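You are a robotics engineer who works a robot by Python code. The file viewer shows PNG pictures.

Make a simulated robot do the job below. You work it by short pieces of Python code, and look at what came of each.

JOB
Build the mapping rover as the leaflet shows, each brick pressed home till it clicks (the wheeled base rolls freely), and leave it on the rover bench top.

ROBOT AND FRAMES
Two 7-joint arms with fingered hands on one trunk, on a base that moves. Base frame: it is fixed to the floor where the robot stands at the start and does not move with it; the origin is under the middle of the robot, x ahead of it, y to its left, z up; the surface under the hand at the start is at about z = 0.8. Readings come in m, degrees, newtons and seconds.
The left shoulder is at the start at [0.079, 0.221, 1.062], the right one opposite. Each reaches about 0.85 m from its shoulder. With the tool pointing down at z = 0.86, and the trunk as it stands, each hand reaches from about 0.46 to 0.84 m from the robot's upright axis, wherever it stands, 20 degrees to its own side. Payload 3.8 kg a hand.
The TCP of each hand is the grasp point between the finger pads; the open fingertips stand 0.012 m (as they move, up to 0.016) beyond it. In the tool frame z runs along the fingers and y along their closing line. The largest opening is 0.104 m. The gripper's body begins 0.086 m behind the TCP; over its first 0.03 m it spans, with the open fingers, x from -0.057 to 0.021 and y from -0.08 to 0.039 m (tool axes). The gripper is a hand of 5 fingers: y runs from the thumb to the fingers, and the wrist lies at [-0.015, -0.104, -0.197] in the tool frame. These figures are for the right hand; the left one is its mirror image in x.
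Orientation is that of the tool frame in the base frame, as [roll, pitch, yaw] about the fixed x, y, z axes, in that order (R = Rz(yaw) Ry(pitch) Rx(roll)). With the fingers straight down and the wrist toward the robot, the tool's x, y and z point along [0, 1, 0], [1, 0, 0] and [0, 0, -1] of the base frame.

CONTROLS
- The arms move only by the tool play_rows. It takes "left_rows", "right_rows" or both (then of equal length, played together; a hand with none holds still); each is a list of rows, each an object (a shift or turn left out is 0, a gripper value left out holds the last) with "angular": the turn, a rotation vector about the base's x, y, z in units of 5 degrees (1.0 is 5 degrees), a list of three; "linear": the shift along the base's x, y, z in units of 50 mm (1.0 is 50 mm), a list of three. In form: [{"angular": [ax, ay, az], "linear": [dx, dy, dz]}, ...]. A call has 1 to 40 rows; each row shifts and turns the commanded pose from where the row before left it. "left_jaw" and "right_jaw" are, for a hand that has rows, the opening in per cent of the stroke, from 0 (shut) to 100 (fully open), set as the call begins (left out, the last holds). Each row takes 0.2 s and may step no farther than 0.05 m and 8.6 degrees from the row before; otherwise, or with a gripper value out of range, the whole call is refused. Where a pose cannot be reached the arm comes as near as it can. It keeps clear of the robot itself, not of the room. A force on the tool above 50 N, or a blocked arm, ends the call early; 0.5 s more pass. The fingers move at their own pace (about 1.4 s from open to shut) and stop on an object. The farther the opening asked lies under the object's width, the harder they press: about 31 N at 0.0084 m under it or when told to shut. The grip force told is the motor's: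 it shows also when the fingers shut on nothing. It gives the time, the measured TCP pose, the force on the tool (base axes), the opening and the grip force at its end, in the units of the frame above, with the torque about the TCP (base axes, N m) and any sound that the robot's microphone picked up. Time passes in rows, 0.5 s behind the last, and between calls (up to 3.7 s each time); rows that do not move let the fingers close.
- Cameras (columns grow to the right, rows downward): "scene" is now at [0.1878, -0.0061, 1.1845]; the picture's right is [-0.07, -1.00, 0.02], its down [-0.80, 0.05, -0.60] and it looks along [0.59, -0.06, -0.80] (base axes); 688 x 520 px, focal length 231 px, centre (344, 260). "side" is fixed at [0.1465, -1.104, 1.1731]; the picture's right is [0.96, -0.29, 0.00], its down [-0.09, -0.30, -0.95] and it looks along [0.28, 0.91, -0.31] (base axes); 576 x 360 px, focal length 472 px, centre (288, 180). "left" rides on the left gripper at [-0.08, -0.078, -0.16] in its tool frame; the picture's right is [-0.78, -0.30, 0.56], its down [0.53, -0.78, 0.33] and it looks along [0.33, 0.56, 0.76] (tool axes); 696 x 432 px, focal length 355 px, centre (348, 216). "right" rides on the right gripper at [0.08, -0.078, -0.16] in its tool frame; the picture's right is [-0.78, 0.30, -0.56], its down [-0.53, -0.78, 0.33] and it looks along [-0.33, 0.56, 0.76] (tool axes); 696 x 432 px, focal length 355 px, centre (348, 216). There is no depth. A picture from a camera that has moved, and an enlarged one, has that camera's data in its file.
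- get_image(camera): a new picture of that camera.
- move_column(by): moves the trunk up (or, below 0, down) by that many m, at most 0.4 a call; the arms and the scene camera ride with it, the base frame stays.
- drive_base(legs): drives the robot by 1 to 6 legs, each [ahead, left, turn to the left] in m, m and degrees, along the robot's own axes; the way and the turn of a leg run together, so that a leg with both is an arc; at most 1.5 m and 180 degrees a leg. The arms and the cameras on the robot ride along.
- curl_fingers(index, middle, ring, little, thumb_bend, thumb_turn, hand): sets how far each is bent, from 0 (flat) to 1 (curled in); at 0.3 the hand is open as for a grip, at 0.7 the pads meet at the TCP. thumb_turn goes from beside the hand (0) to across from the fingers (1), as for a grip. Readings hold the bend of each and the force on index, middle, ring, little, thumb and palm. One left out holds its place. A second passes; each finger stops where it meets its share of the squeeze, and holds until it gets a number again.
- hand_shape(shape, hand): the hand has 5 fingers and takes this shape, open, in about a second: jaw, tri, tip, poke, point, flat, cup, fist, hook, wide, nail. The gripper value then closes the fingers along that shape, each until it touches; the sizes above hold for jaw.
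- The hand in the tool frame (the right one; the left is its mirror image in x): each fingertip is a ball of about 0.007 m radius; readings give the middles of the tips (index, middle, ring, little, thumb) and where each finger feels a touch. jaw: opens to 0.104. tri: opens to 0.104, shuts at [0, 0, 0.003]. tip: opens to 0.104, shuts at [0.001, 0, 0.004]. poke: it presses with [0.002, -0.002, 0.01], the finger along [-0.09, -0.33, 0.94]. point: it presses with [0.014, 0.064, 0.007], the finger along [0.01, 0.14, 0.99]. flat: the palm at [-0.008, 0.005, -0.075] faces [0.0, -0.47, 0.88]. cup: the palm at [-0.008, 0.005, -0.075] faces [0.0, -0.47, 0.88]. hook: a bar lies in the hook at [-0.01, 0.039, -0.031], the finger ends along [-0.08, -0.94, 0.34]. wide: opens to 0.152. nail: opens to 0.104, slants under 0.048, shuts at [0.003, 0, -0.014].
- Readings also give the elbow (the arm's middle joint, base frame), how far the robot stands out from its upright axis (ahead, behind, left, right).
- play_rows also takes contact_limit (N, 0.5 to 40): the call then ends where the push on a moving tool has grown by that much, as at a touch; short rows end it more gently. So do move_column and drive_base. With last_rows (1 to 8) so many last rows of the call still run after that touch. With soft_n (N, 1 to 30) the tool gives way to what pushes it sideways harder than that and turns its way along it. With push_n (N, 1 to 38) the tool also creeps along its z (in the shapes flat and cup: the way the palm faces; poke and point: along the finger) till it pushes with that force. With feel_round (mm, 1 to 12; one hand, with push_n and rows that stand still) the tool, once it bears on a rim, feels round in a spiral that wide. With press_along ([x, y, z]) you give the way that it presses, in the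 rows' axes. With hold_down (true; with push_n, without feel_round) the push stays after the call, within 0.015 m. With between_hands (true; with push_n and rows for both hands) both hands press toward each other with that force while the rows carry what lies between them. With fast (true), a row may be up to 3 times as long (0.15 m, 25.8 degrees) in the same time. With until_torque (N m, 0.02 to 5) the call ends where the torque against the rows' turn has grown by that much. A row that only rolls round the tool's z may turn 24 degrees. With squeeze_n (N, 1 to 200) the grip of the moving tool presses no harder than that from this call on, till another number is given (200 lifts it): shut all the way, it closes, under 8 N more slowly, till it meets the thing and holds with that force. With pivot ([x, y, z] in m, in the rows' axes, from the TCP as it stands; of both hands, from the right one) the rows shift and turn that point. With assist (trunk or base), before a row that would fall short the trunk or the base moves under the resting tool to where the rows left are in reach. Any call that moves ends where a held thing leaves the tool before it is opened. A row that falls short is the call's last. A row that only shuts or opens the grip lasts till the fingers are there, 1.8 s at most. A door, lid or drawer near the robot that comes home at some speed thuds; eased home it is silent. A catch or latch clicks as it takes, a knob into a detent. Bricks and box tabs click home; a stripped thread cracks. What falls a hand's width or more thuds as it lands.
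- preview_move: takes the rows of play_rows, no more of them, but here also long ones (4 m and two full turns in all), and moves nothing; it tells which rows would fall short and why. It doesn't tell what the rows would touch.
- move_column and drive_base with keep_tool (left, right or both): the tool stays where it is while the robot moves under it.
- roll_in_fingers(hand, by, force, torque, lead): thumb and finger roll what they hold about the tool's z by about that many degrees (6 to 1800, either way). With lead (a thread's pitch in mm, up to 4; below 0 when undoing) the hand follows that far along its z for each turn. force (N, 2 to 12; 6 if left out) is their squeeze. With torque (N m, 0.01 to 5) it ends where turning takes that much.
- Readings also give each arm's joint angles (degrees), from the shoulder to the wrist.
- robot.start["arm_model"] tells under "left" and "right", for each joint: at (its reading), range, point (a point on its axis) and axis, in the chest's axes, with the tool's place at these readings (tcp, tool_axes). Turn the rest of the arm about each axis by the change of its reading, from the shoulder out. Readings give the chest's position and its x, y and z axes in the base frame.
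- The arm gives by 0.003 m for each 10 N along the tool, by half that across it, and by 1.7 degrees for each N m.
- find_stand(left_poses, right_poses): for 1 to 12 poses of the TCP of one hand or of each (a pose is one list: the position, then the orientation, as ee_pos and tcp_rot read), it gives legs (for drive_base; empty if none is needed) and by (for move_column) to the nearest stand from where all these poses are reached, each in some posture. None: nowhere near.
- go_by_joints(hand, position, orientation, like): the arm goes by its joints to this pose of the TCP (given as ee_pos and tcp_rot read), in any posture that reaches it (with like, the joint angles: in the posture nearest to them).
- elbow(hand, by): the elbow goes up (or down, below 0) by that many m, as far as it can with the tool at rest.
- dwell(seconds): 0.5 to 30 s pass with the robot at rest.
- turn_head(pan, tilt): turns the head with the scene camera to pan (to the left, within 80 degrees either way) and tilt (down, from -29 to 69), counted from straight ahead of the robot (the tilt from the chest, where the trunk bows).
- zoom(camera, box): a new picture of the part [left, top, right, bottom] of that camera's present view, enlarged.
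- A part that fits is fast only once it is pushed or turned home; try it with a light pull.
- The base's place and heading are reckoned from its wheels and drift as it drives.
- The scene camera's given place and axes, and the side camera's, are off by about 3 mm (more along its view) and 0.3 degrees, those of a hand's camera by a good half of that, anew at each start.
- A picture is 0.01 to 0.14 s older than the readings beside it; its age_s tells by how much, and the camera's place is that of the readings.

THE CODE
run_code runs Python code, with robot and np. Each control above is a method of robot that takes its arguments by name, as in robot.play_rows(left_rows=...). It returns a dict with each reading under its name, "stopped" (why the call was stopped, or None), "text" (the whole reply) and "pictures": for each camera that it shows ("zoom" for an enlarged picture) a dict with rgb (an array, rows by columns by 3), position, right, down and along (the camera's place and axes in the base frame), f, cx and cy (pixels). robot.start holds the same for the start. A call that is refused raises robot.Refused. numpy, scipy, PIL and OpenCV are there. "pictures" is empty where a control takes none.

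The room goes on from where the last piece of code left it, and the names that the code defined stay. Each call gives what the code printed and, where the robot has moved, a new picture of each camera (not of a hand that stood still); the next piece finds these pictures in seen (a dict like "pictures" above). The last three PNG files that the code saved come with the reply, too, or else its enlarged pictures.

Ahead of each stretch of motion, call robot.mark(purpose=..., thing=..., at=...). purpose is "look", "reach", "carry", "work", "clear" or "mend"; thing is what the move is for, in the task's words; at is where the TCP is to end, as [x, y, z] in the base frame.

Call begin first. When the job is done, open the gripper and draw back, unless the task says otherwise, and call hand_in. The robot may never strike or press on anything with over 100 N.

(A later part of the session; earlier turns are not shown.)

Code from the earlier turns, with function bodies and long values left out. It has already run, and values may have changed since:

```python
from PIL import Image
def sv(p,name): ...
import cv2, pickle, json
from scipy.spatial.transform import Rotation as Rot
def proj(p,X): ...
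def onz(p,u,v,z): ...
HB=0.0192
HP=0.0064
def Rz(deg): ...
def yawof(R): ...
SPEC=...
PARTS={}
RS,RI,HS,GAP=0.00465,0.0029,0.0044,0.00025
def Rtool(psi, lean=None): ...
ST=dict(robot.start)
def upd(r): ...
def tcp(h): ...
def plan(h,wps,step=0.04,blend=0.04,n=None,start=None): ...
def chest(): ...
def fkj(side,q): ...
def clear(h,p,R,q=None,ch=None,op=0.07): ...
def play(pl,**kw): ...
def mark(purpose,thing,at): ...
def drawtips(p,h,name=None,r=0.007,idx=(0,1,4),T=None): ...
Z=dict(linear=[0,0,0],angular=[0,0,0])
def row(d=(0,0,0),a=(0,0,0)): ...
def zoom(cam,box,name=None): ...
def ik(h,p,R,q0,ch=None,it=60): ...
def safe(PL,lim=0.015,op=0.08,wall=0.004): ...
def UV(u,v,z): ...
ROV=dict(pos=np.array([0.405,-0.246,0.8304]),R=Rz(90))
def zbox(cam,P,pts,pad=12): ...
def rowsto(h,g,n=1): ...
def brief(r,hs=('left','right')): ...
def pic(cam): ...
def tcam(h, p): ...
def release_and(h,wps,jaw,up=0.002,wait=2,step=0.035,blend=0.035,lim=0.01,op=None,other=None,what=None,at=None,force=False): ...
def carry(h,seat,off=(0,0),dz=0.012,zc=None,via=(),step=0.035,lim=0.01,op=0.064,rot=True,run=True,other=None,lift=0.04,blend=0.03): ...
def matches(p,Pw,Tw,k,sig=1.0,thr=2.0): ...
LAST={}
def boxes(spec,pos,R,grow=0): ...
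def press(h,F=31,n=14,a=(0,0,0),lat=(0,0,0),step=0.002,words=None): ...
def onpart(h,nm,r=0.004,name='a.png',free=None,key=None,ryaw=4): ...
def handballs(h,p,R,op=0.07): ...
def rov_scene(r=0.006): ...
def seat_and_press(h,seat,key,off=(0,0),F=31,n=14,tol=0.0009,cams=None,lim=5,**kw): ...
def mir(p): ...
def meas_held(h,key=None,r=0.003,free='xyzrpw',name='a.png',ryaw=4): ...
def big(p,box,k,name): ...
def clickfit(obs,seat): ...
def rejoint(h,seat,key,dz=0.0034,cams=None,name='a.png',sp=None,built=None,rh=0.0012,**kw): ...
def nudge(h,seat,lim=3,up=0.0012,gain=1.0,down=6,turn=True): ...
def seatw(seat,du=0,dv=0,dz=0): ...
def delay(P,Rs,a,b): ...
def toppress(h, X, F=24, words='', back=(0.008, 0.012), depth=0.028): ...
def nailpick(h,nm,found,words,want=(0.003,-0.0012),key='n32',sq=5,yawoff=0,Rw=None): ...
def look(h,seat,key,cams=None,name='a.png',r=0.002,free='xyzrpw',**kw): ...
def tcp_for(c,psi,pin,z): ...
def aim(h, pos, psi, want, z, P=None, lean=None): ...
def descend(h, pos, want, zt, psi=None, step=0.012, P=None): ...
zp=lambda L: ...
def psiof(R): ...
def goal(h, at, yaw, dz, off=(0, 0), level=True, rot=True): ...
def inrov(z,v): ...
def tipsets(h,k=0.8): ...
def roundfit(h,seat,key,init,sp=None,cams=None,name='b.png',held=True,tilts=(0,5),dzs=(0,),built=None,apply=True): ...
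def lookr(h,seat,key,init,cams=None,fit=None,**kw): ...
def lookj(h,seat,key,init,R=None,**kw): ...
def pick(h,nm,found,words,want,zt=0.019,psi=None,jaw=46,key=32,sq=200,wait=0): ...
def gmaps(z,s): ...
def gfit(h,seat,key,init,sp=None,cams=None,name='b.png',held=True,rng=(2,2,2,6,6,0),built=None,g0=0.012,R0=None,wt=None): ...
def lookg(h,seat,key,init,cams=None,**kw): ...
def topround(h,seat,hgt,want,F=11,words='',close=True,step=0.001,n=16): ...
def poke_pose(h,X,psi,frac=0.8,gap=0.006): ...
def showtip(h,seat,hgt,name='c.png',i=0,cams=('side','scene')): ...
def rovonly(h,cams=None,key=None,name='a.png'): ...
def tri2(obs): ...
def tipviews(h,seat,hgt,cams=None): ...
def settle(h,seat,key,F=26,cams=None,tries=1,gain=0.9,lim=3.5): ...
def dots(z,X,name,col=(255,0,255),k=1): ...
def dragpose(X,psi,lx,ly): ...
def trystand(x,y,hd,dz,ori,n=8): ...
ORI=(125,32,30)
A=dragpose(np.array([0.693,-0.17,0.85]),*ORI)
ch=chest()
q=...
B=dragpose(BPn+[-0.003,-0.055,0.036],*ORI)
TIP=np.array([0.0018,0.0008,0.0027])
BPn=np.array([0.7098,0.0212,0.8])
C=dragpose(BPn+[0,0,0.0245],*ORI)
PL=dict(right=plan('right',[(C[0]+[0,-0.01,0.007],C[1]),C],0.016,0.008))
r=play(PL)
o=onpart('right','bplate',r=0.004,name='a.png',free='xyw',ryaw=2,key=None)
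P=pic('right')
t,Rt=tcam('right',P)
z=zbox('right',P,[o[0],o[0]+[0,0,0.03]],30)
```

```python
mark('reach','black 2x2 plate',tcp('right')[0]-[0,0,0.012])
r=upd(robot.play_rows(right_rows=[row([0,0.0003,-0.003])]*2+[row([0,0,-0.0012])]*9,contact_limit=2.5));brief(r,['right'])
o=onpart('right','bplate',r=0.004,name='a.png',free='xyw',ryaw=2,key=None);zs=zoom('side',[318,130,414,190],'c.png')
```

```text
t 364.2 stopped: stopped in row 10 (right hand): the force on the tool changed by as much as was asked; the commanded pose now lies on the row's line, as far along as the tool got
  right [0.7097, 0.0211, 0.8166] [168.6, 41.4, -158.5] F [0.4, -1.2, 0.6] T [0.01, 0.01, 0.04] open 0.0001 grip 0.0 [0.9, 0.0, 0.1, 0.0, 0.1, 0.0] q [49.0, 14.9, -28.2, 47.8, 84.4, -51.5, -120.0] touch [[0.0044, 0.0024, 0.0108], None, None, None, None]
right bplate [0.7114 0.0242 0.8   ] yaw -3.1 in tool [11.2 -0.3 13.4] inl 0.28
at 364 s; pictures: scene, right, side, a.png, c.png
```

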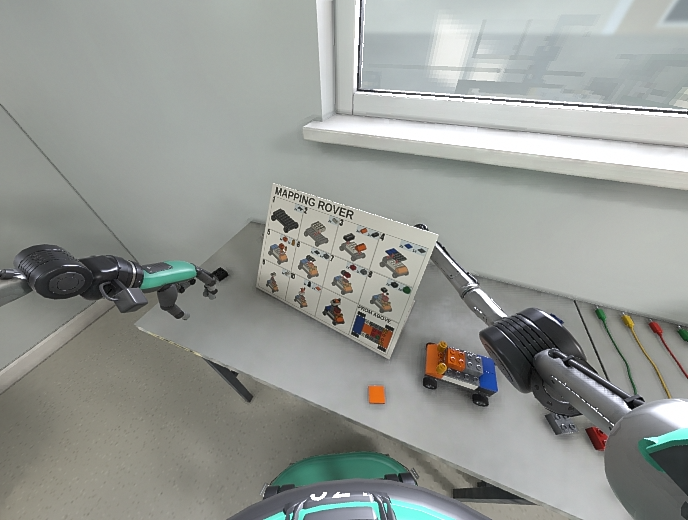

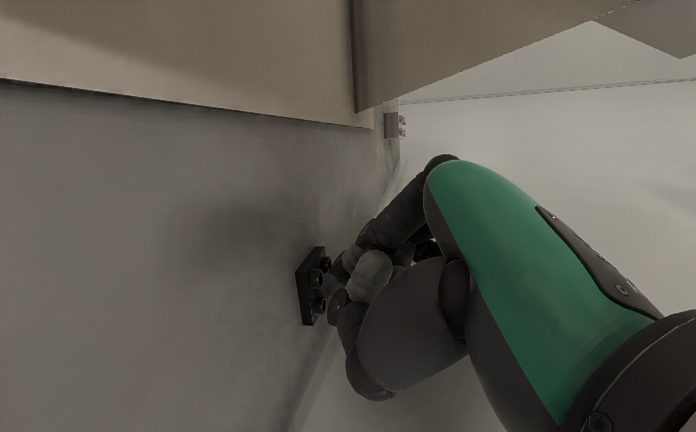

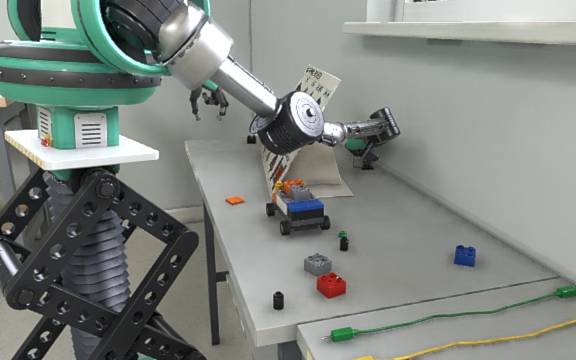

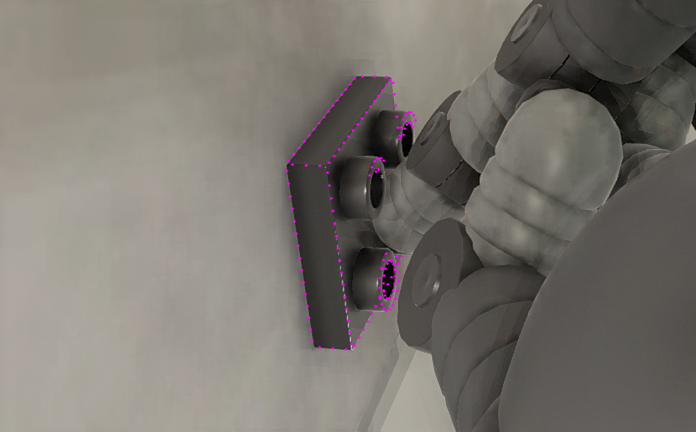

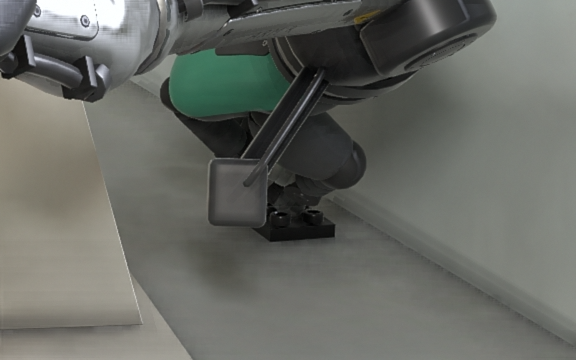

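```python
t,Rt=tcp('right');zt=(t+Rt@TIP)[2]
W1=dragpose(np.array([0.697,-0.15,zt]),*ORI);W2=dragpose(np.array([0.635,-0.29,zt]),92,6,4)
PL=dict(right=plan('right',[W1,W2],0.02,0.04))
if safe(PL,op=0.0):
    mark('carry','black 2x2 plate',W2[0]);r=play(PL,push_n=2.5,press_along=[0,0,-1]);brief(r,['right']);print(r['right_elbow'])
    t,Rt=tcp('right');PARTS['bplate'].update(pos=np.r_[(t+Rt@TIP)[:2],0.8]);z=zoom('right',[250,220,424,328],'a.png');zs=zbox('side',pic('side'),[t,t+[0,0,0.02]],10);sv(zs,'b.png')
```

```text
right rows 26 leaf (0.028, 14, 0) wall (0.031, 2) sill 0.103 ikerr 0.0002 q [ 21.  54. -16.  81.  93. -68. -76.]
hand gap 0.35
['every row is in reach']
SAFE
t 369.7 stopped: None
  right [0.6367, -0.291, 0.8167] [176.2, 6.2, -178.0] F [0.5, -0.5, 1.1] T [-0.03, 0.0, 0.0] open 0.0001 grip 0.0 [1.9, 0.1, 0.0, 0.0, 0.0, 0.0] q [20.6, 52.7, -13.6, 81.0, 91.1, -69.9, -76.3] touch [[0.0031, -0.0032, 0.0068], None, None, None, None]
[0.3274, -0.5272, 1.0259]
at 370 s; pictures: scene, right, side, a.png, b.png
```

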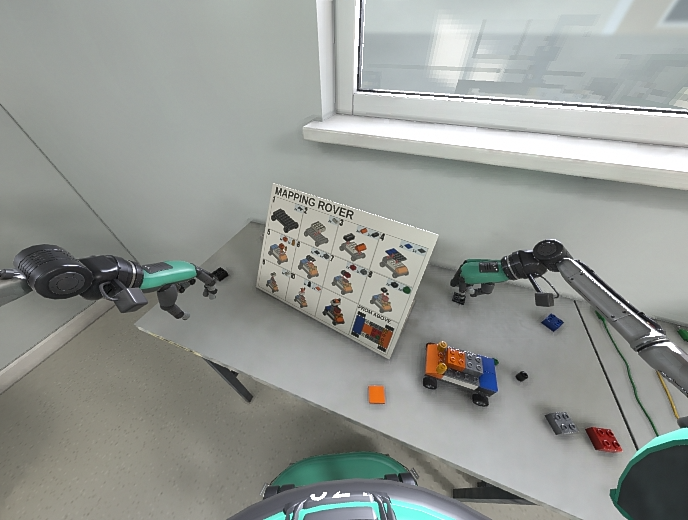

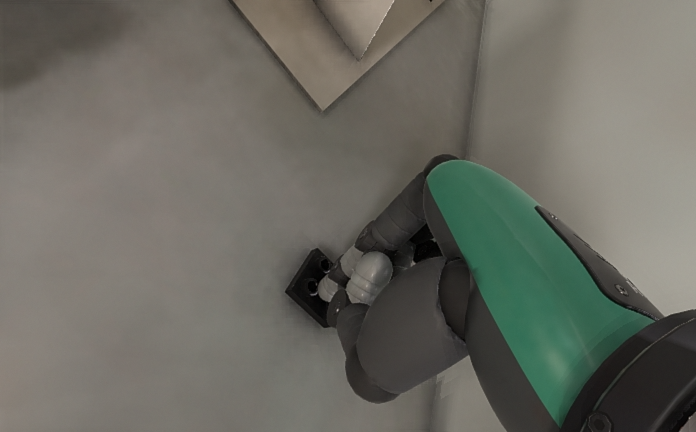

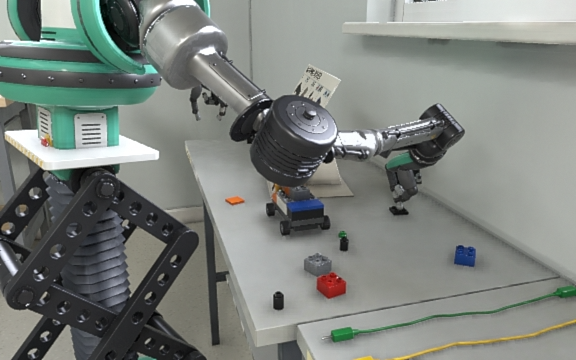

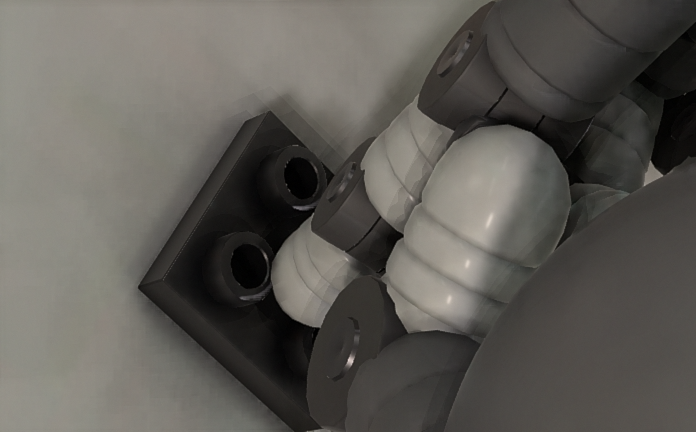

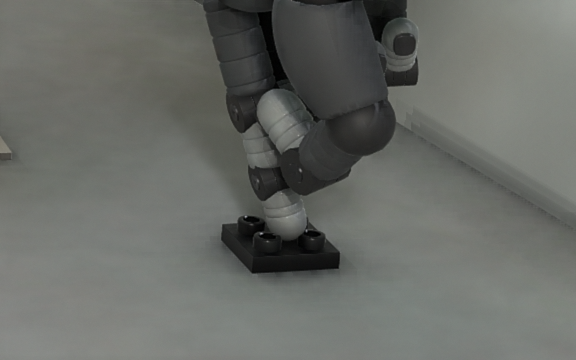

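```python
o=onpart('right','bplate',r=0.004,name='a.png',free='xyw',ryaw=10,key=None);PARTS['bplate'].update(pos=o[0],yaw=yawof(o[1]))
psi=yawof(o[1])+90;t,Rt=tcp('right');G=aim('right',o[0],psi,(0,0),0.833)
mark('reach','black 2x2 plate',G[0]-[0,0,0.038])
r=play(dict(right=plan('right',[(t+[0,0,0.011],None),G],0.008,0.004)));brief(r,['right'])
r=upd(robot.hand_shape(shape='nail',hand='right'))
r=upd(robot.play_rows(right_rows=[row([0,0,-0.002])]*2+[row([0,0,-0.004])]*2,right_jaw=41));brief(r,['right']);print(r['right_fingertips'])
o=onpart('right','bplate',r=0.003,name='a.png',free='xyw',ryaw=3,key=None)
P=pic('right');t,Rt=tcam('right',P);z=zbox('right',P,[o[0],t],60);drawtips(z,'right','b.png',T=np.array(ST['right_fingertips'])@Rt.T+t,idx=(0,4),r=0.0068)
```

```text
right bplate [ 0.6359 -0.2898  0.8   ] yaw -8.4 in tool [ 3.5  0.1 16.5] inl 0.33
t 372.6 stopped: None
  right [0.6349, -0.2899, 0.8316] [-179.9, 0.3, 171.6] F [-0.1, 0.3, -0.5] T [0.0, 0.04, -0.03] open 0.0001 grip 0.1 [0.1, 0.0, 0.0, 0.0, 0.1, 0.0] q [22.4, 54.3, -15.3, 84.3, 86.5, -70.2, -58.6] touch None
t 374.9 stopped: None
  right [0.635, -0.2892, 0.8194] [-179.9, 0.2, 171.6] F [0.0, -0.2, -0.2] T [0.0, 0.0, -0.02] open 0.042 grip 0.0 [0.1, 0.1, 0.0, 0.1, 0.0, 0.1] q [22.3, 53.3, -15.8, 82.9, 86.1, -69.4, -60.0] touch None
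[[0.0007, 0.0269, -0.0144], [-0.0088, -0.0044, -0.0483], [-0.0245, -0.0074, -0.0551], [-0.0352, -0.0086, -0.0621], [0.0024, -0.0279, -0.015]]
right bplate [ 0.6353 -0.2891  0.8   ] yaw -8.5 in tool [ 0.1  0.6 19.5] inl 0.65
at 375 s; pictures: scene, right, side, a.png, b.png
```

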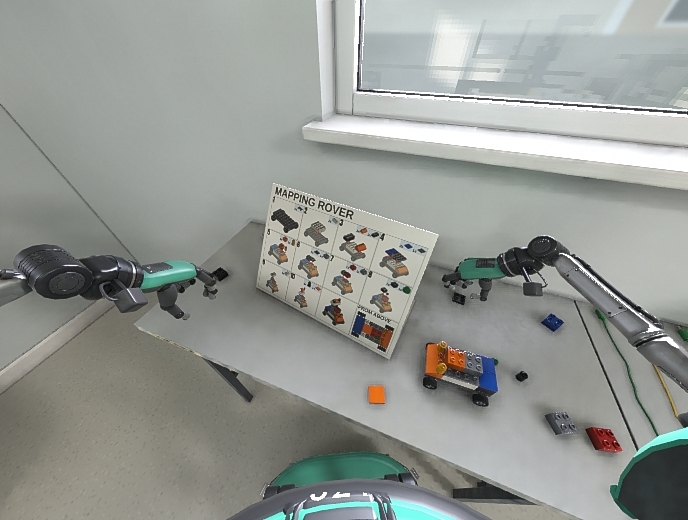

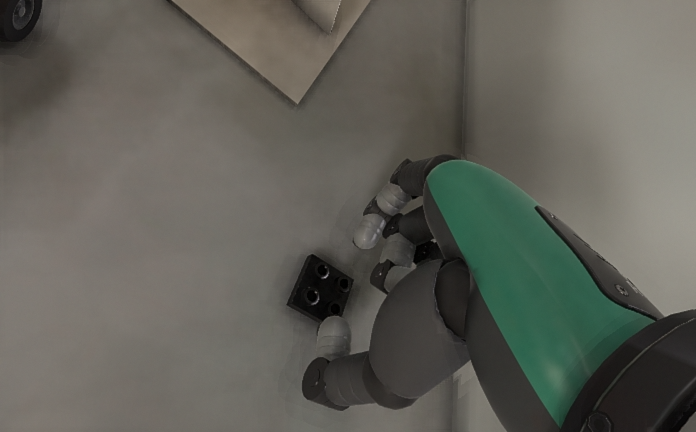

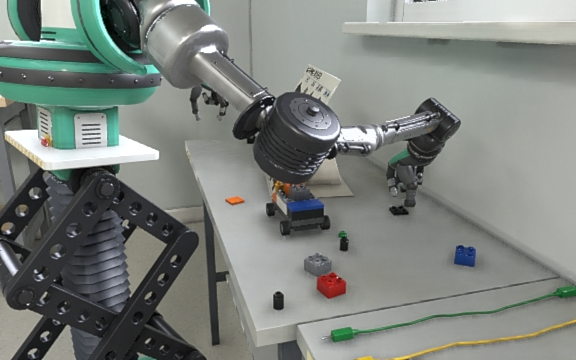

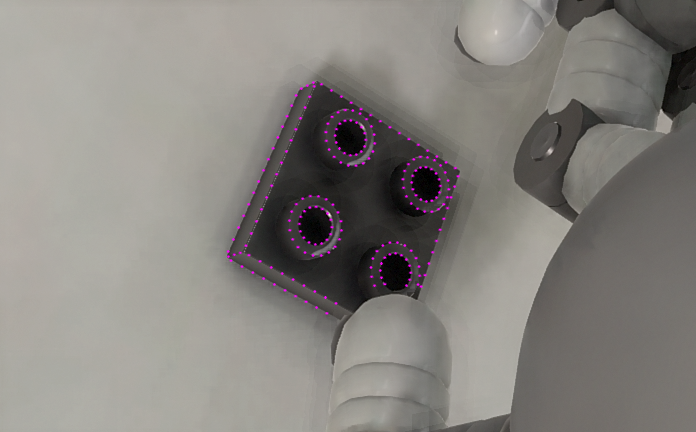

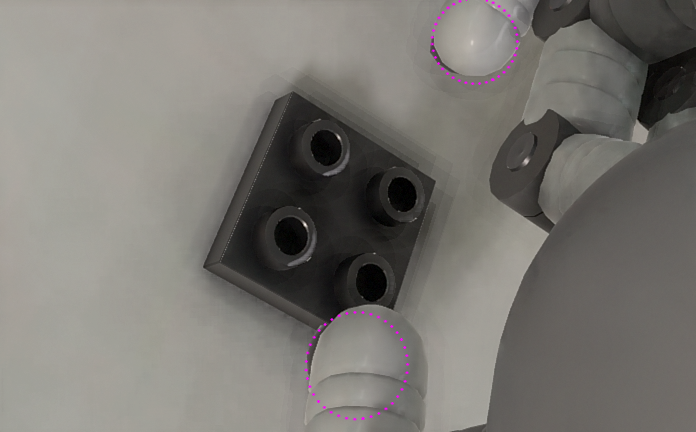

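```python
nailpick('right','bplate',o,'black 2x2 plate',want=(0.0006,0.0002),yawoff=90)
print(ST['right_fingertips']);t,_=tcp('right');sv(zbox('side',pic('side'),[t,t+[0,0,0.02]],10),'b.png')
```

```text
t 376.1 stopped: None
  right [0.6344, -0.2893, 0.7977] [179.9, -0.5, 171.6] F [-0.2, 0.1, -0.3] T [0.0, 0.01, -0.01] open 0.042 grip 0.0 [0.0, 0.0, 0.0, 0.0, 0.1, 0.0] q [22.4, 51.4, -16.6, 79.6, 85.9, -68.5, -62.5] touch None
t 379.1 stopped: None
  right [0.6355, -0.2884, 0.7943] [180.0, -0.4, 171.6] F [0.6, -1.0, 2.9] T [-0.02, -0.02, 0.0] open 0.0259 grip 4.9 [6.2, 0.0, 0.0, 0.0, 7.0, 0.1] q [22.5, 51.0, -16.8, 78.9, 85.7, -68.3, -63.0] touch [[0.0008, 0.0145, -0.0097], None, None, None, [-0.0004, -0.0165, -0.009]]
  + right_mean force : [-0.84, -1.37, 3.67]
t 380.1 stopped: None
  right [0.6348, -0.2897, 0.8178] [180.0, -0.4, 171.6] F [-0.2, 0.2, -0.3] T [0.0, -0.01, 0.0] open 0.0251 grip 5.0 [5.1, 0.1, 0.0, 0.0, 5.1, 0.1] q [22.4, 52.9, -15.6, 82.1, 86.3, -69.9, -60.4] touch [[0.0004, 0.0147, -0.0104], None, None, None, [-0.0002, -0.0175, -0.009]]
held [ 0.6346 -0.2893  0.8225] yaw -8.04 tilt [-4.9   0.27] in tool [ 0.4  0.4 -5. ] inl 0.63 sd [0.18 0.14 0.27 0.25 0.26 0.15]
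[[0.0029, 0.0199, -0.0132], [-0.0076, -0.0031, -0.0573], [-0.0247, -0.0065, -0.0637], [-0.0367, -0.0066, -0.0694], [0.0017, -0.0215, -0.0143]]
at 380 s; pictures: scene, right, side, a.png, b.png
```

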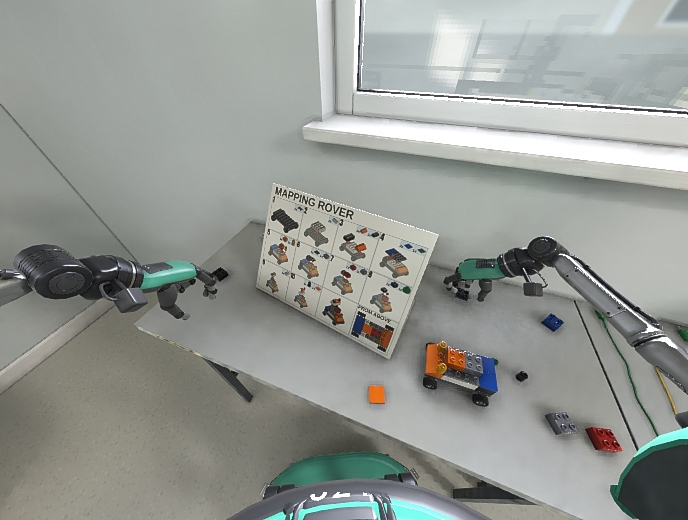

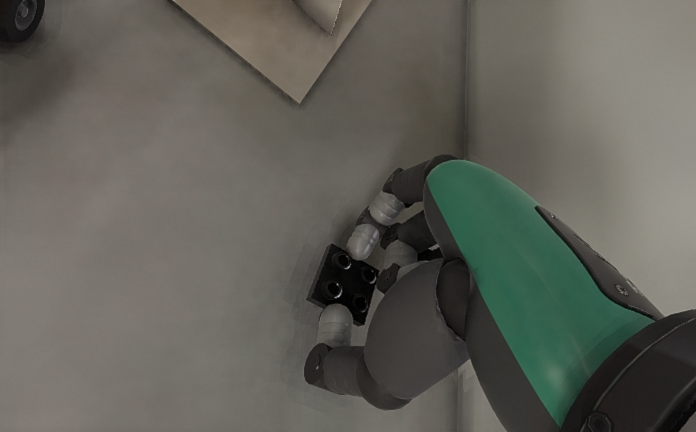

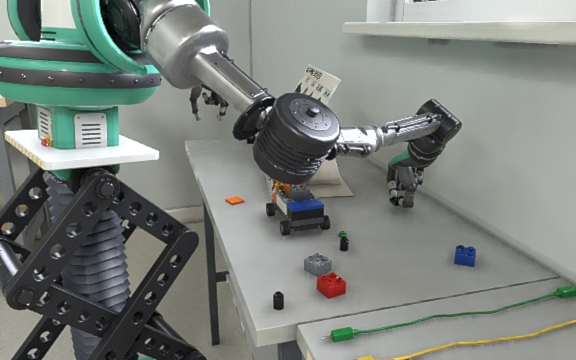

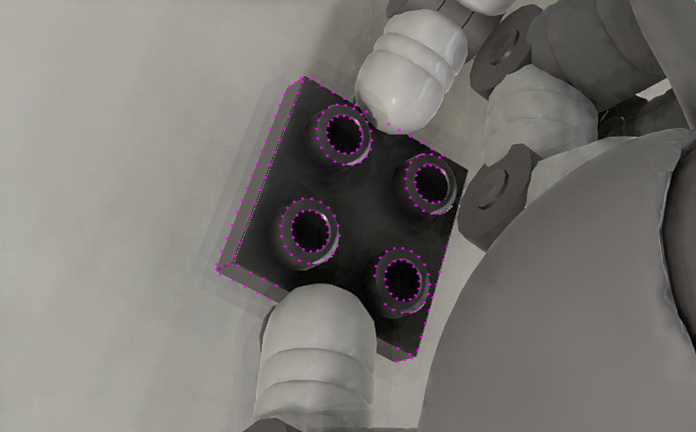

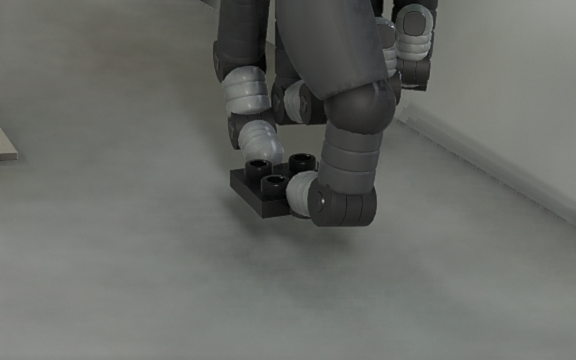

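```python
mark('carry','black 2x2 plate',[0.45,-0.475,0.85])
r=upd(robot.play_rows(right_rows=[row([0,0,0.006]),row([0,0,0.01]),row([0,0,0.01]),row([0,0,0.006])]))
r=upd(robot.drive_base(legs=[[-0.074,0.057,-24]]));brief(r);print(r['robot x, y, heading'])
meas_held('right','n32');rov_scene();print(ROV['pos'],yawof(ROV['R']))
```

```text
t 383.0 stopped: None
  left [0.3911, 0.1708, 0.9172] [-179.9, -0.2, 60.5] F [-0.3, -0.1, -0.3] T [0.0, 0.0, -0.01] open 0.0449 grip 0.0 [0.0, 0.0, 0.0, 0.0, 0.1, 0.0] q [71.2, 88.6, -80.4, 122.4, 77.3, -41.6, 7.1] touch None
  right [0.4472, -0.479, 0.8478] [179.8, -0.4, 147.8] F [1.0, -0.7, 0.1] T [0.01, 0.01, -0.04] open 0.0251 grip 4.9 [5.0, 0.0, 0.1, 0.1, 5.1, 0.1] q [23.2, 55.0, -14.3, 85.2, 87.3, -72.3, -57.3] touch [[-0.0001, 0.0148, -0.0087], None, None, None, [-0.0004, -0.017, -0.0089]]
[-0.0399, -0.1189, 0.4]
held [ 0.4486 -0.4778  0.8516] yaw -31.72 tilt [-4.66  2.33] in tool [ 0.4  0.3 -4.3] inl 0.58 sd [0.19 0.06 0.25 0.23 0.27 0.14]
rover/scene [ 0.414  -0.2797  0.83  ] yaw 91.64 tilt [0. 0.] inl 0.68 1473 sd [0.04 0.04 0.06]
[ 0.4125 -0.2777  0.8315] 91.64211093867836
at 383 s; pictures: scene, right, left, side, a.png
```

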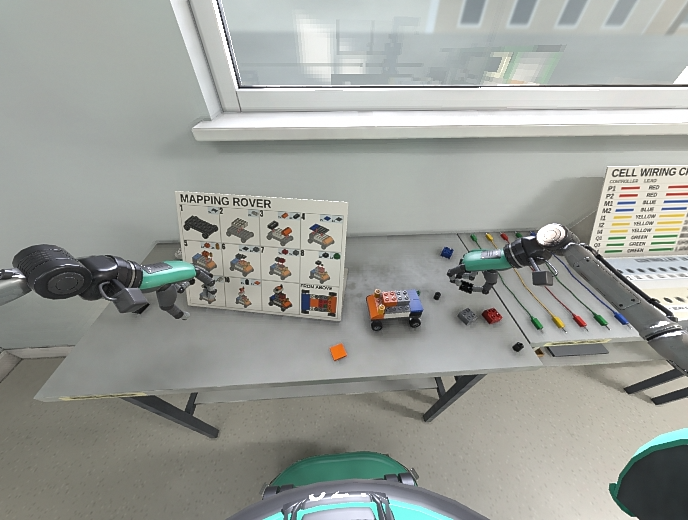

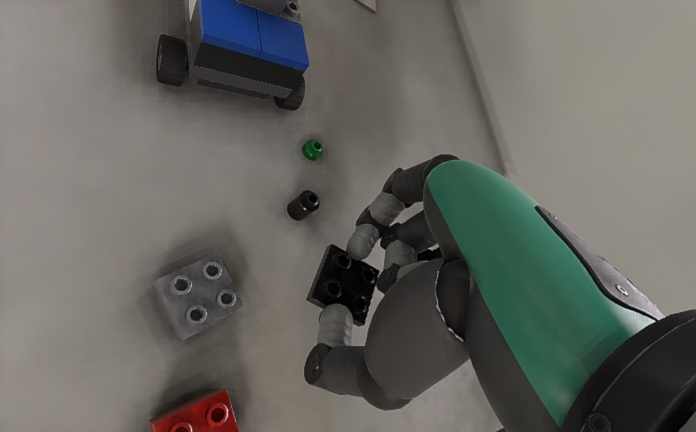

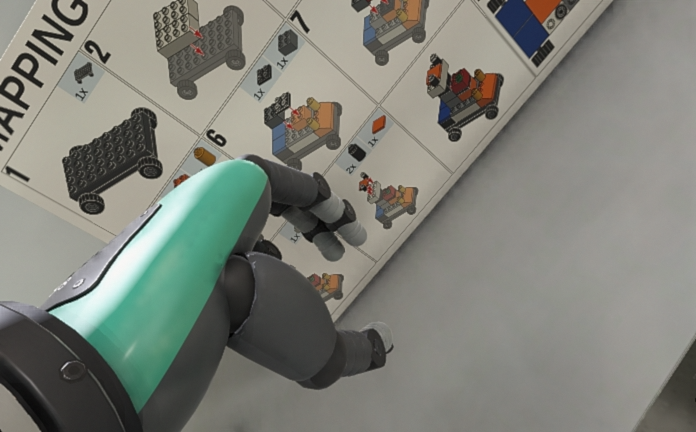

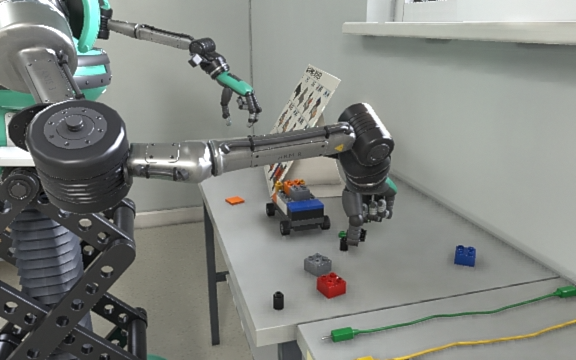

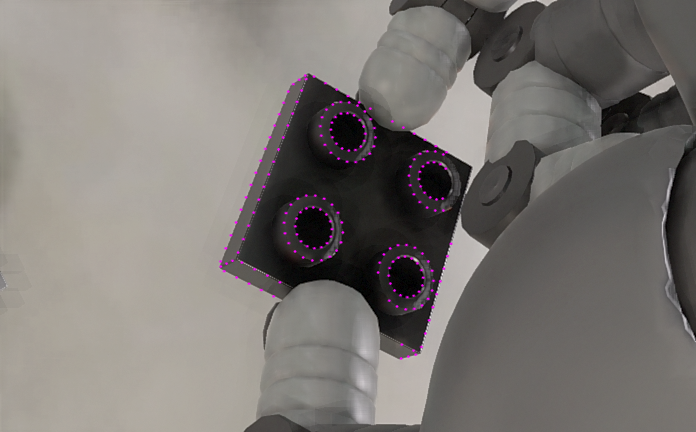

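```python
SEAT=(UV(4.5,1.5,2*HB+HP),180);ROV['R']=Rz(yawof(ROV['R']))
r=carry('right',SEAT,dz=0.0095,zc=0.897,via=[([0.435,-0.40,0.897],Rtool(35))],step=0.028,lift=0.03,op=0.032,blend=0.02)
if r and not r['stopped']: d,tr=look('right',SEAT,'n32')
```

```text
right rows 17 leaf (0.088, 5, 16) wall (0.245, 9) sill 0.245 ikerr 0.0001 q [ 20.  39. -30. 125.  22. -82.  45.]
hand gap 0.291
['every row is in reach']
SAFE
t 386.9 stopped: None
  right [0.4132, -0.2596, 0.8818] [-179.7, -5.5, 91.3] F [0.6, 0.3, 0.0] T [0.0, -0.02, 0.0] open 0.025 grip 5.2 [4.9, 0.0, 0.1, 0.1, 5.0, 0.1] q [20.2, 38.4, -29.7, 125.1, 22.2, -82.0, 44.7] touch [[-0.0011, 0.0155, -0.0077], None, None, None, [-0.0014, -0.0173, -0.0073]]
alone: inl 0.68 [-0.04 10.71]
part - seat (u,v,z mm) [-0.5   1.12  9.31] turn [ 0.39 10.79 -0.02] sd [0.04 0.05 0.04 0.16 0.15 0.1 ] {('right', 'rover'): 1156, ('right', 'part'): 347, ('scene', 'rover'): 825, ('scene', 'part'): 55, ('side', 'rover'): 790, ('side', 'part'): 65}
   rover in right [ 0.4138 -0.2769  0.8327] 91.56 [-0.01  0.  ]
   rover in scene [ 0.4147 -0.2799  0.8289] 91.62 [0.06 0.01]
   rover in side [ 0.416  -0.2728  0.8289] 91.52 [ 0.1  -0.04]
   in tool [-0.8 -0.2 -4.5]
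at 387 s; pictures: scene, right, side, a.png
```

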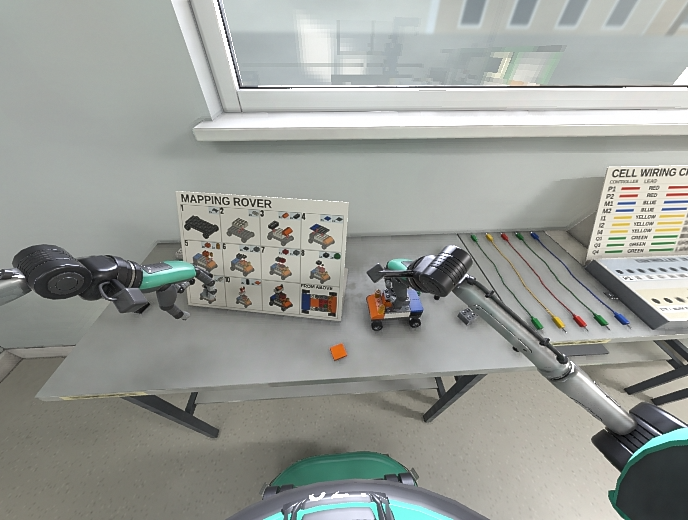

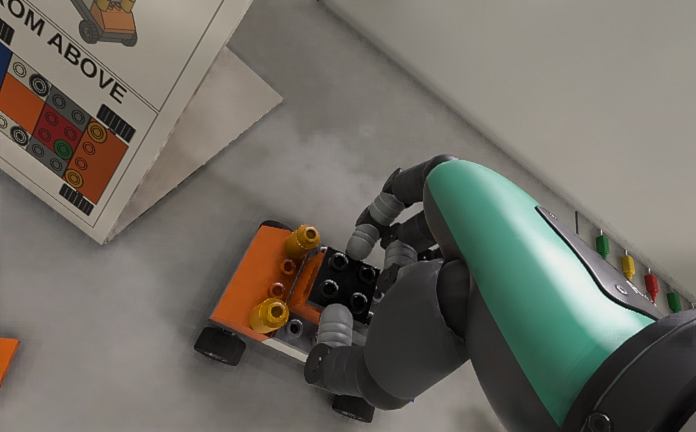

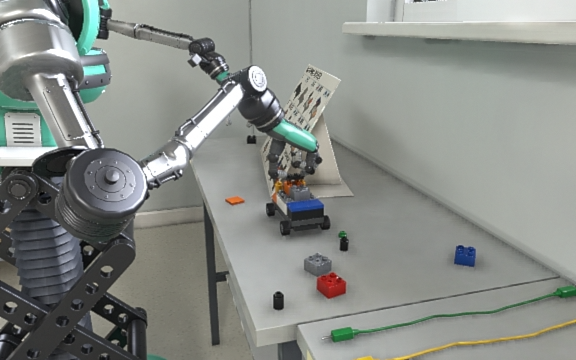

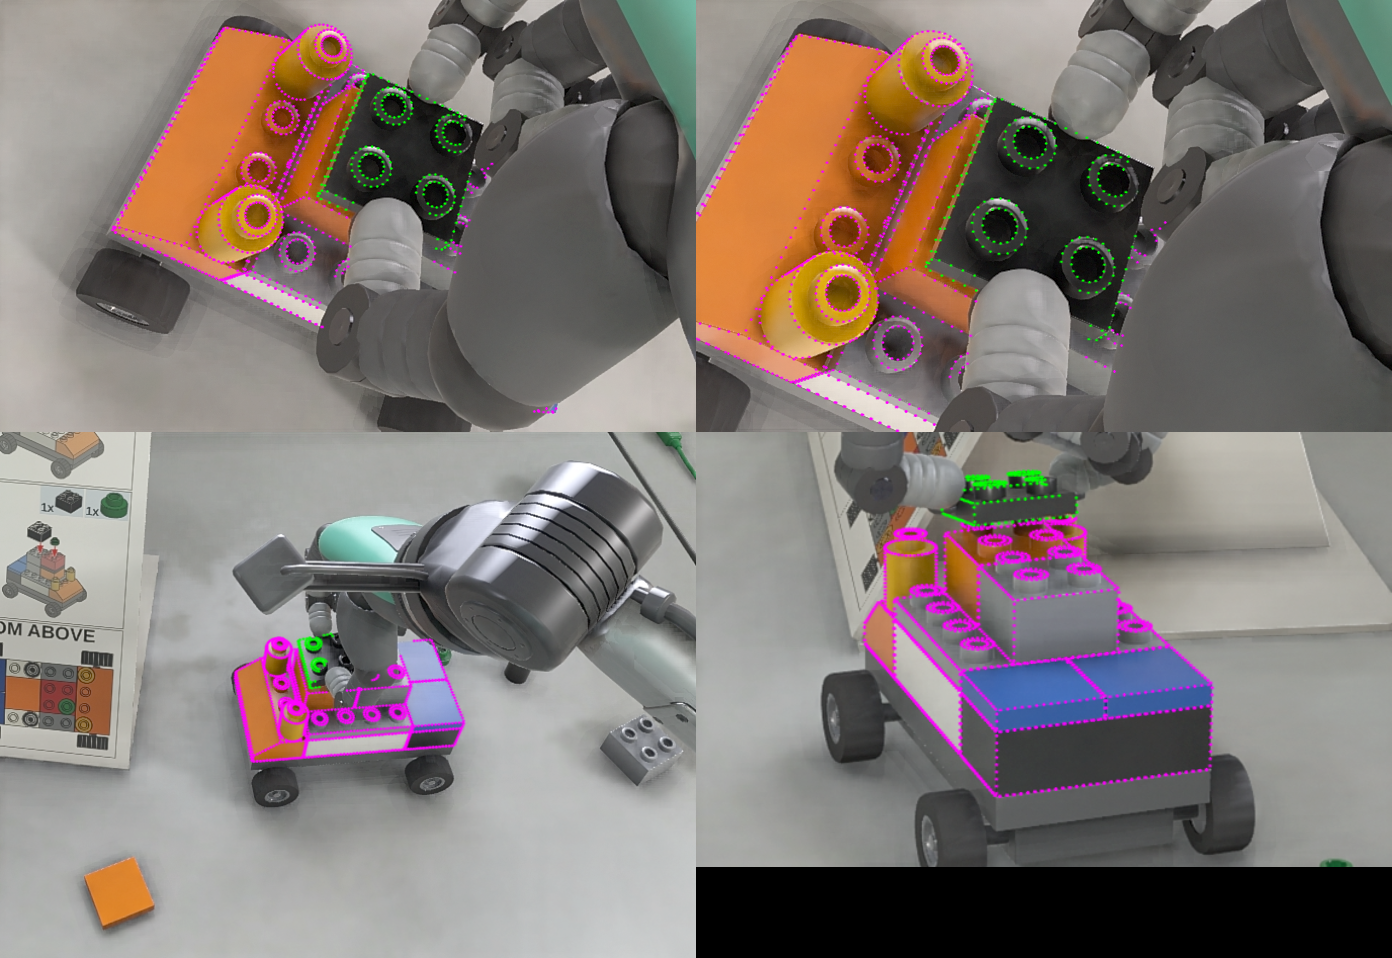

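```python
ROV['R']=Rz(yawof(ROV['R']))
g=goal('right',*SEAT,0.0075,(-0.0008,0.0001),rot=False);mark('work','black 2x2 plate',g[0]-[0,0,0.004])
r=upd(robot.play_rows(right_rows=rowsto('right',g,1)+[Z]+[row([0,0,-0.001])]*9,contact_limit=2.5));brief(r,['right'])
d,tr=rejoint('right',SEAT,'n32',dz=0.0038,rh=0.001)
```

```text
t 389.2 stopped: stopped in row 9 (right hand): the force on the tool changed by as much as was asked; the commanded pose now lies on the row's line, as far along as the tool got
  right [0.412, -0.2613, 0.8764] [-179.7, -5.5, 91.4] F [-0.1, 0.1, 1.0] T [-0.03, -0.01, 0.01] open 0.025 grip 5.0 [6.2, 0.0, 0.1, 0.0, 5.7, 0.0] q [19.8, 38.3, -30.0, 124.4, 21.7, -81.1, 44.7] touch [[0.0, 0.0158, -0.0095], None, None, None, [-0.0008, -0.0171, -0.0081]]
part - seat (u,v,z mm) [-1.26 -2.58 -1.22] turn [ 0.24 -1.57 -2.29] sd [0.05 0.06 0.05 0.24 0.22 0.16] {('right', 'rover'): 1115, ('right', 'part'): 129, ('scene', 'rover'): 794, ('scene', 'part'): 49, ('side', 'rover'): 715, ('side', 'part'): 43}
   rover in right [ 0.4111 -0.2774  0.8328] 91.78 [0.06 0.02]
   rover in scene [ 0.4145 -0.2797  0.8289] 91.8 [0.08 0.11]
   rover in side [ 0.4158 -0.2723  0.8288] 91.74 [ 0.09 -0.02]
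   in tool [-1.6  2.3 -0. ]
at 389 s; pictures: scene, right, side, a.png
```

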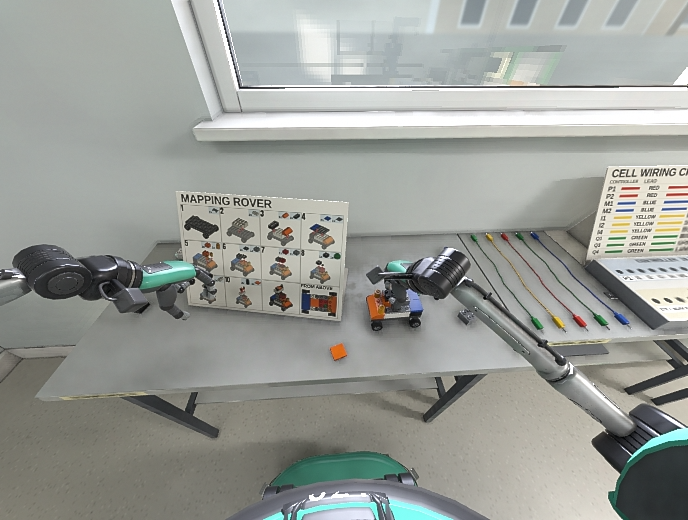

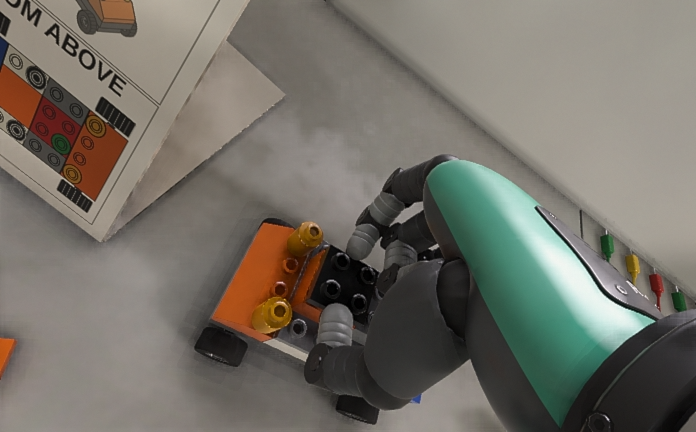

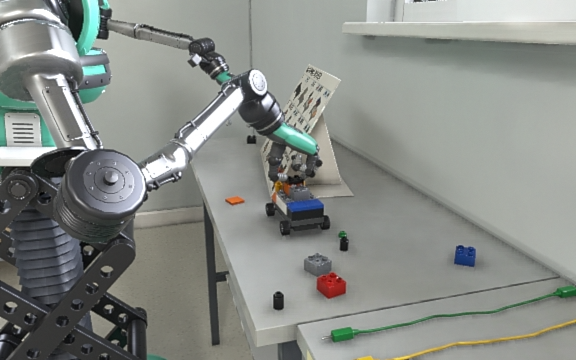

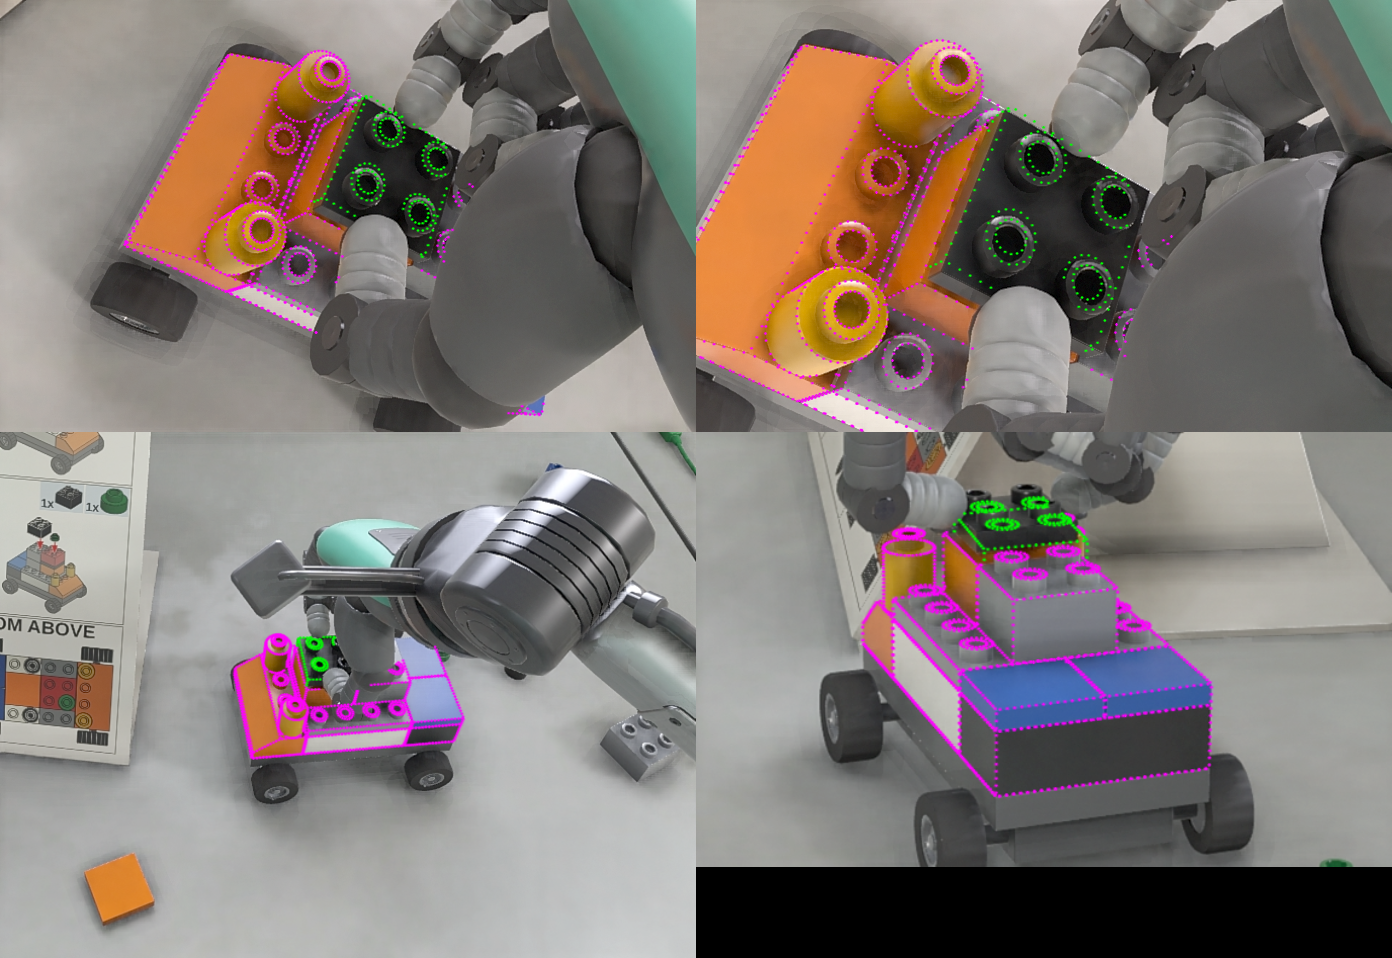

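```python
d,R=gfit('right',SEAT,'n32',(0,0,0.004),rng=(2.5,2,2,6,3,3))
```

```text
score 345.6 u,v,z [-0.1   0.07  3.23] lean u,v, turn [ 1.8  0.3 -0.4]
score 345.6 u,v,z [-0.09  0.07  3.23] lean u,v, turn [ 1.7  0.3 -0.4]
score 345.6 u,v,z [-0.09  0.07  3.24] lean u,v, turn [ 1.8  0.3 -0.4]
{'right': (199, 0.86), 'scene': (122, 0.86), 'side': (240, 0.78)}
at 389 s; pictures: b.png
```

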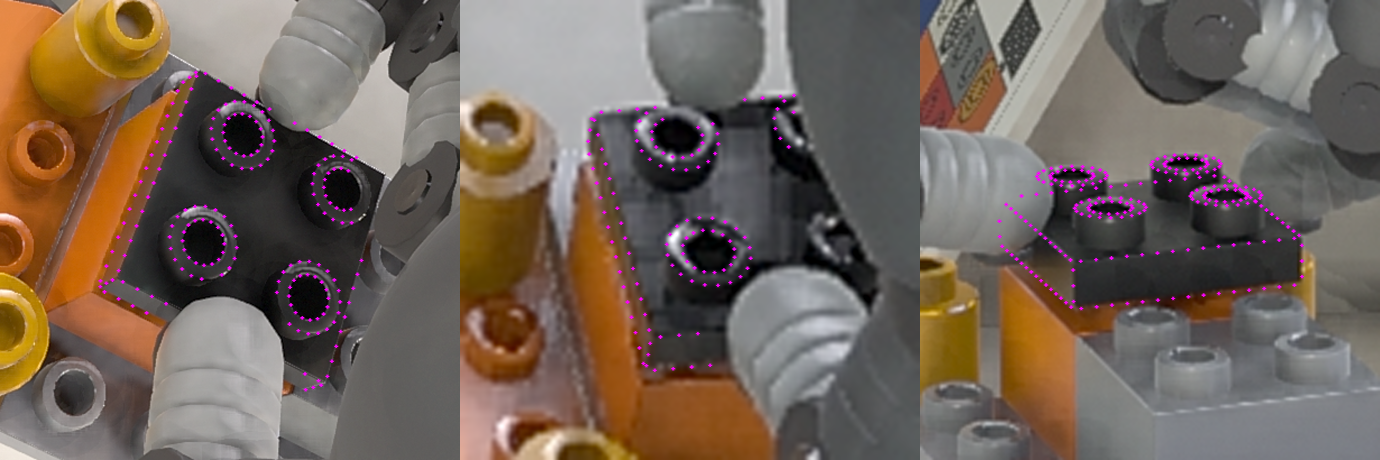

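```python
TIPS={'right':np.array([0.0018,0.0008,0.0027]),'left':np.array([-0.0028,0.0008,0.0024])}
def poke_pose(h,X,psi,frac=0.8):
    # X: where the middle of the fingertip is to be
    s=1 if h=='right' else -1;f=Rtool(psi)@np.array([-0.09*s,-0.33,0.94]);f/=np.linalg.norm(f);ax=np.cross(f,[0,0,-1.])
    R=Rot.from_rotvec(ax/np.linalg.norm(ax)*np.arcsin(np.linalg.norm(ax))*frac).as_matrix()@Rtool(psi)
    return X-R@TIPS[h],R
t,Rt=tcp('right');top=SEAT[0]+[0,0,0.0032+HP+HS];Xt=seatw(SEAT,0,0,0.0032+HP+HS);G=poke_pose('right',Xt+[0,0,0.0105],50)
r=release_and('right',[(t+[0,0,0.022],None),(G[0]+[0,0,0.016],G[1])],40,up=0.0003,wait=2,what=('clear','black 2x2 plate'),step=0.012,blend=0.008)
mark('work','black 2x2 plate',G[0]-[0,0,0.01]);r=upd(robot.hand_shape(shape='poke',hand='right'))
r=play(dict(right=plan('right',[G],0.005)));brief(r,['right']);print(r['right_fingertips'][0])
d,R=lookg('right',SEAT,None,(0,0,0.0032),sp=SPEC['p22'],rng=(1.5,1.5,1.5,4,4,3))
def tipcheck(h,top,gap=0.0105,name='c.png'):
    v=[v for v in LAST['V'] if v['cam']==h][0];t,Rt=tcam(h,v['P']);T=v['rR'].T@(t+Rt@TIPS[h]-v['rp']);print('tip - top (u,v,z)',((T-top)*1000).round(1));ims=[]
    for v in LAST['V']:
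        X=v['rp']+v['rR']@top;z=zbox(v['cam'],v['P'],[X,X+[0,0,0.02]],5);q=inrov(z,v);C=np.r_[top[:2],T[2]]
        im=drawtips(q,h,T=[C],idx=(0,),r=0.0068);c=proj(q,top+[0,0,0.006]).astype(int);w=int(q['f']*0.022/((C-q['position'])@q['along']))
        ims.append(cv2.resize(np.pad(im,((w,w),(w,w),(0,0)))[c[1]:c[1]+2*w,c[0]:c[0]+2*w],(440,440),interpolation=cv2.INTER_CUBIC))
    Image.fromarray(np.hstack(ims)).save(name);return T-top
e=tipcheck('right',top)
```

```text
right rows 32 leaf (0.081, 5, 15) wall (0.292, 6) sill 0.266 ikerr 0.0002 q [ 17.  55. -21. 120.  74. -51. -16.]
hand gap 0.291
['every row is in reach']
SAFE
t 397.3 stopped: None
  right [0.413, -0.264, 0.9175] [164.6, -4.3, 140.3] F [-0.7, -0.4, -0.4] T [0.0, 0.01, -0.01] open 0.0424 grip 0.2 [0.1, 0.0, 0.0, 0.1, 0.0, 0.0] q [17.2, 54.1, -20.8, 119.3, 73.3, -51.9, -15.9] touch None
t 400.1 stopped: None
  right [0.4111, -0.2625, 0.9034] [164.7, -4.0, 140.9] F [-0.1, 0.2, 0.1] T [-0.01, 0.0, 0.05] open 0.0 grip 0.1 [0.1, 0.0, 0.1, 0.0, 0.0, 0.1] q [16.0, 53.6, -21.5, 118.3, 73.3, -50.5, -18.1] touch None
[0.0032, -0.0002, 0.0031]
part - seat (u,v,z mm) [-0.09  2.15  3.56] turn [-0.35  1.07  0.13] sd [0.04 0.08 0.05 0.25 0.18 0.19] {('right', 'rover'): 1182, ('right', 'part'): 98, ('scene', 'rover'): 927, ('scene', 'part'): 53, ('side', 'rover'): 757, ('side', 'part'): 64}
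   rover in right [ 0.4138 -0.2769  0.832 ] 91.81 [-0.06 -0.07]
   rover in scene [ 0.4143 -0.2792  0.8292] 91.86 [0.02 0.05]
   rover in side [ 0.4159 -0.2716  0.8287] 91.74 [ 0.1  -0.02]
score 327.7 u,v,z [-0.05 -0.24  3.37] lean u,v, turn [ 1.5  0.6 -0.8]
score 327.7 u,v,z [-0.04 -0.25  3.35] lean u,v, turn [ 1.5  0.6 -0.8]
score 327.7 u,v,z [-0.05 -0.23  3.38] lean u,v, turn [ 1.5  0.6 -0.8]
{'right': (181, 0.65), 'scene': (198, 0.8), 'side': (243, 0.79)}
tip - top (u,v,z) [-0.4  1.6  9.7]
at 400 s; pictures: scene, right, side, a.png, b.png, c.png
```

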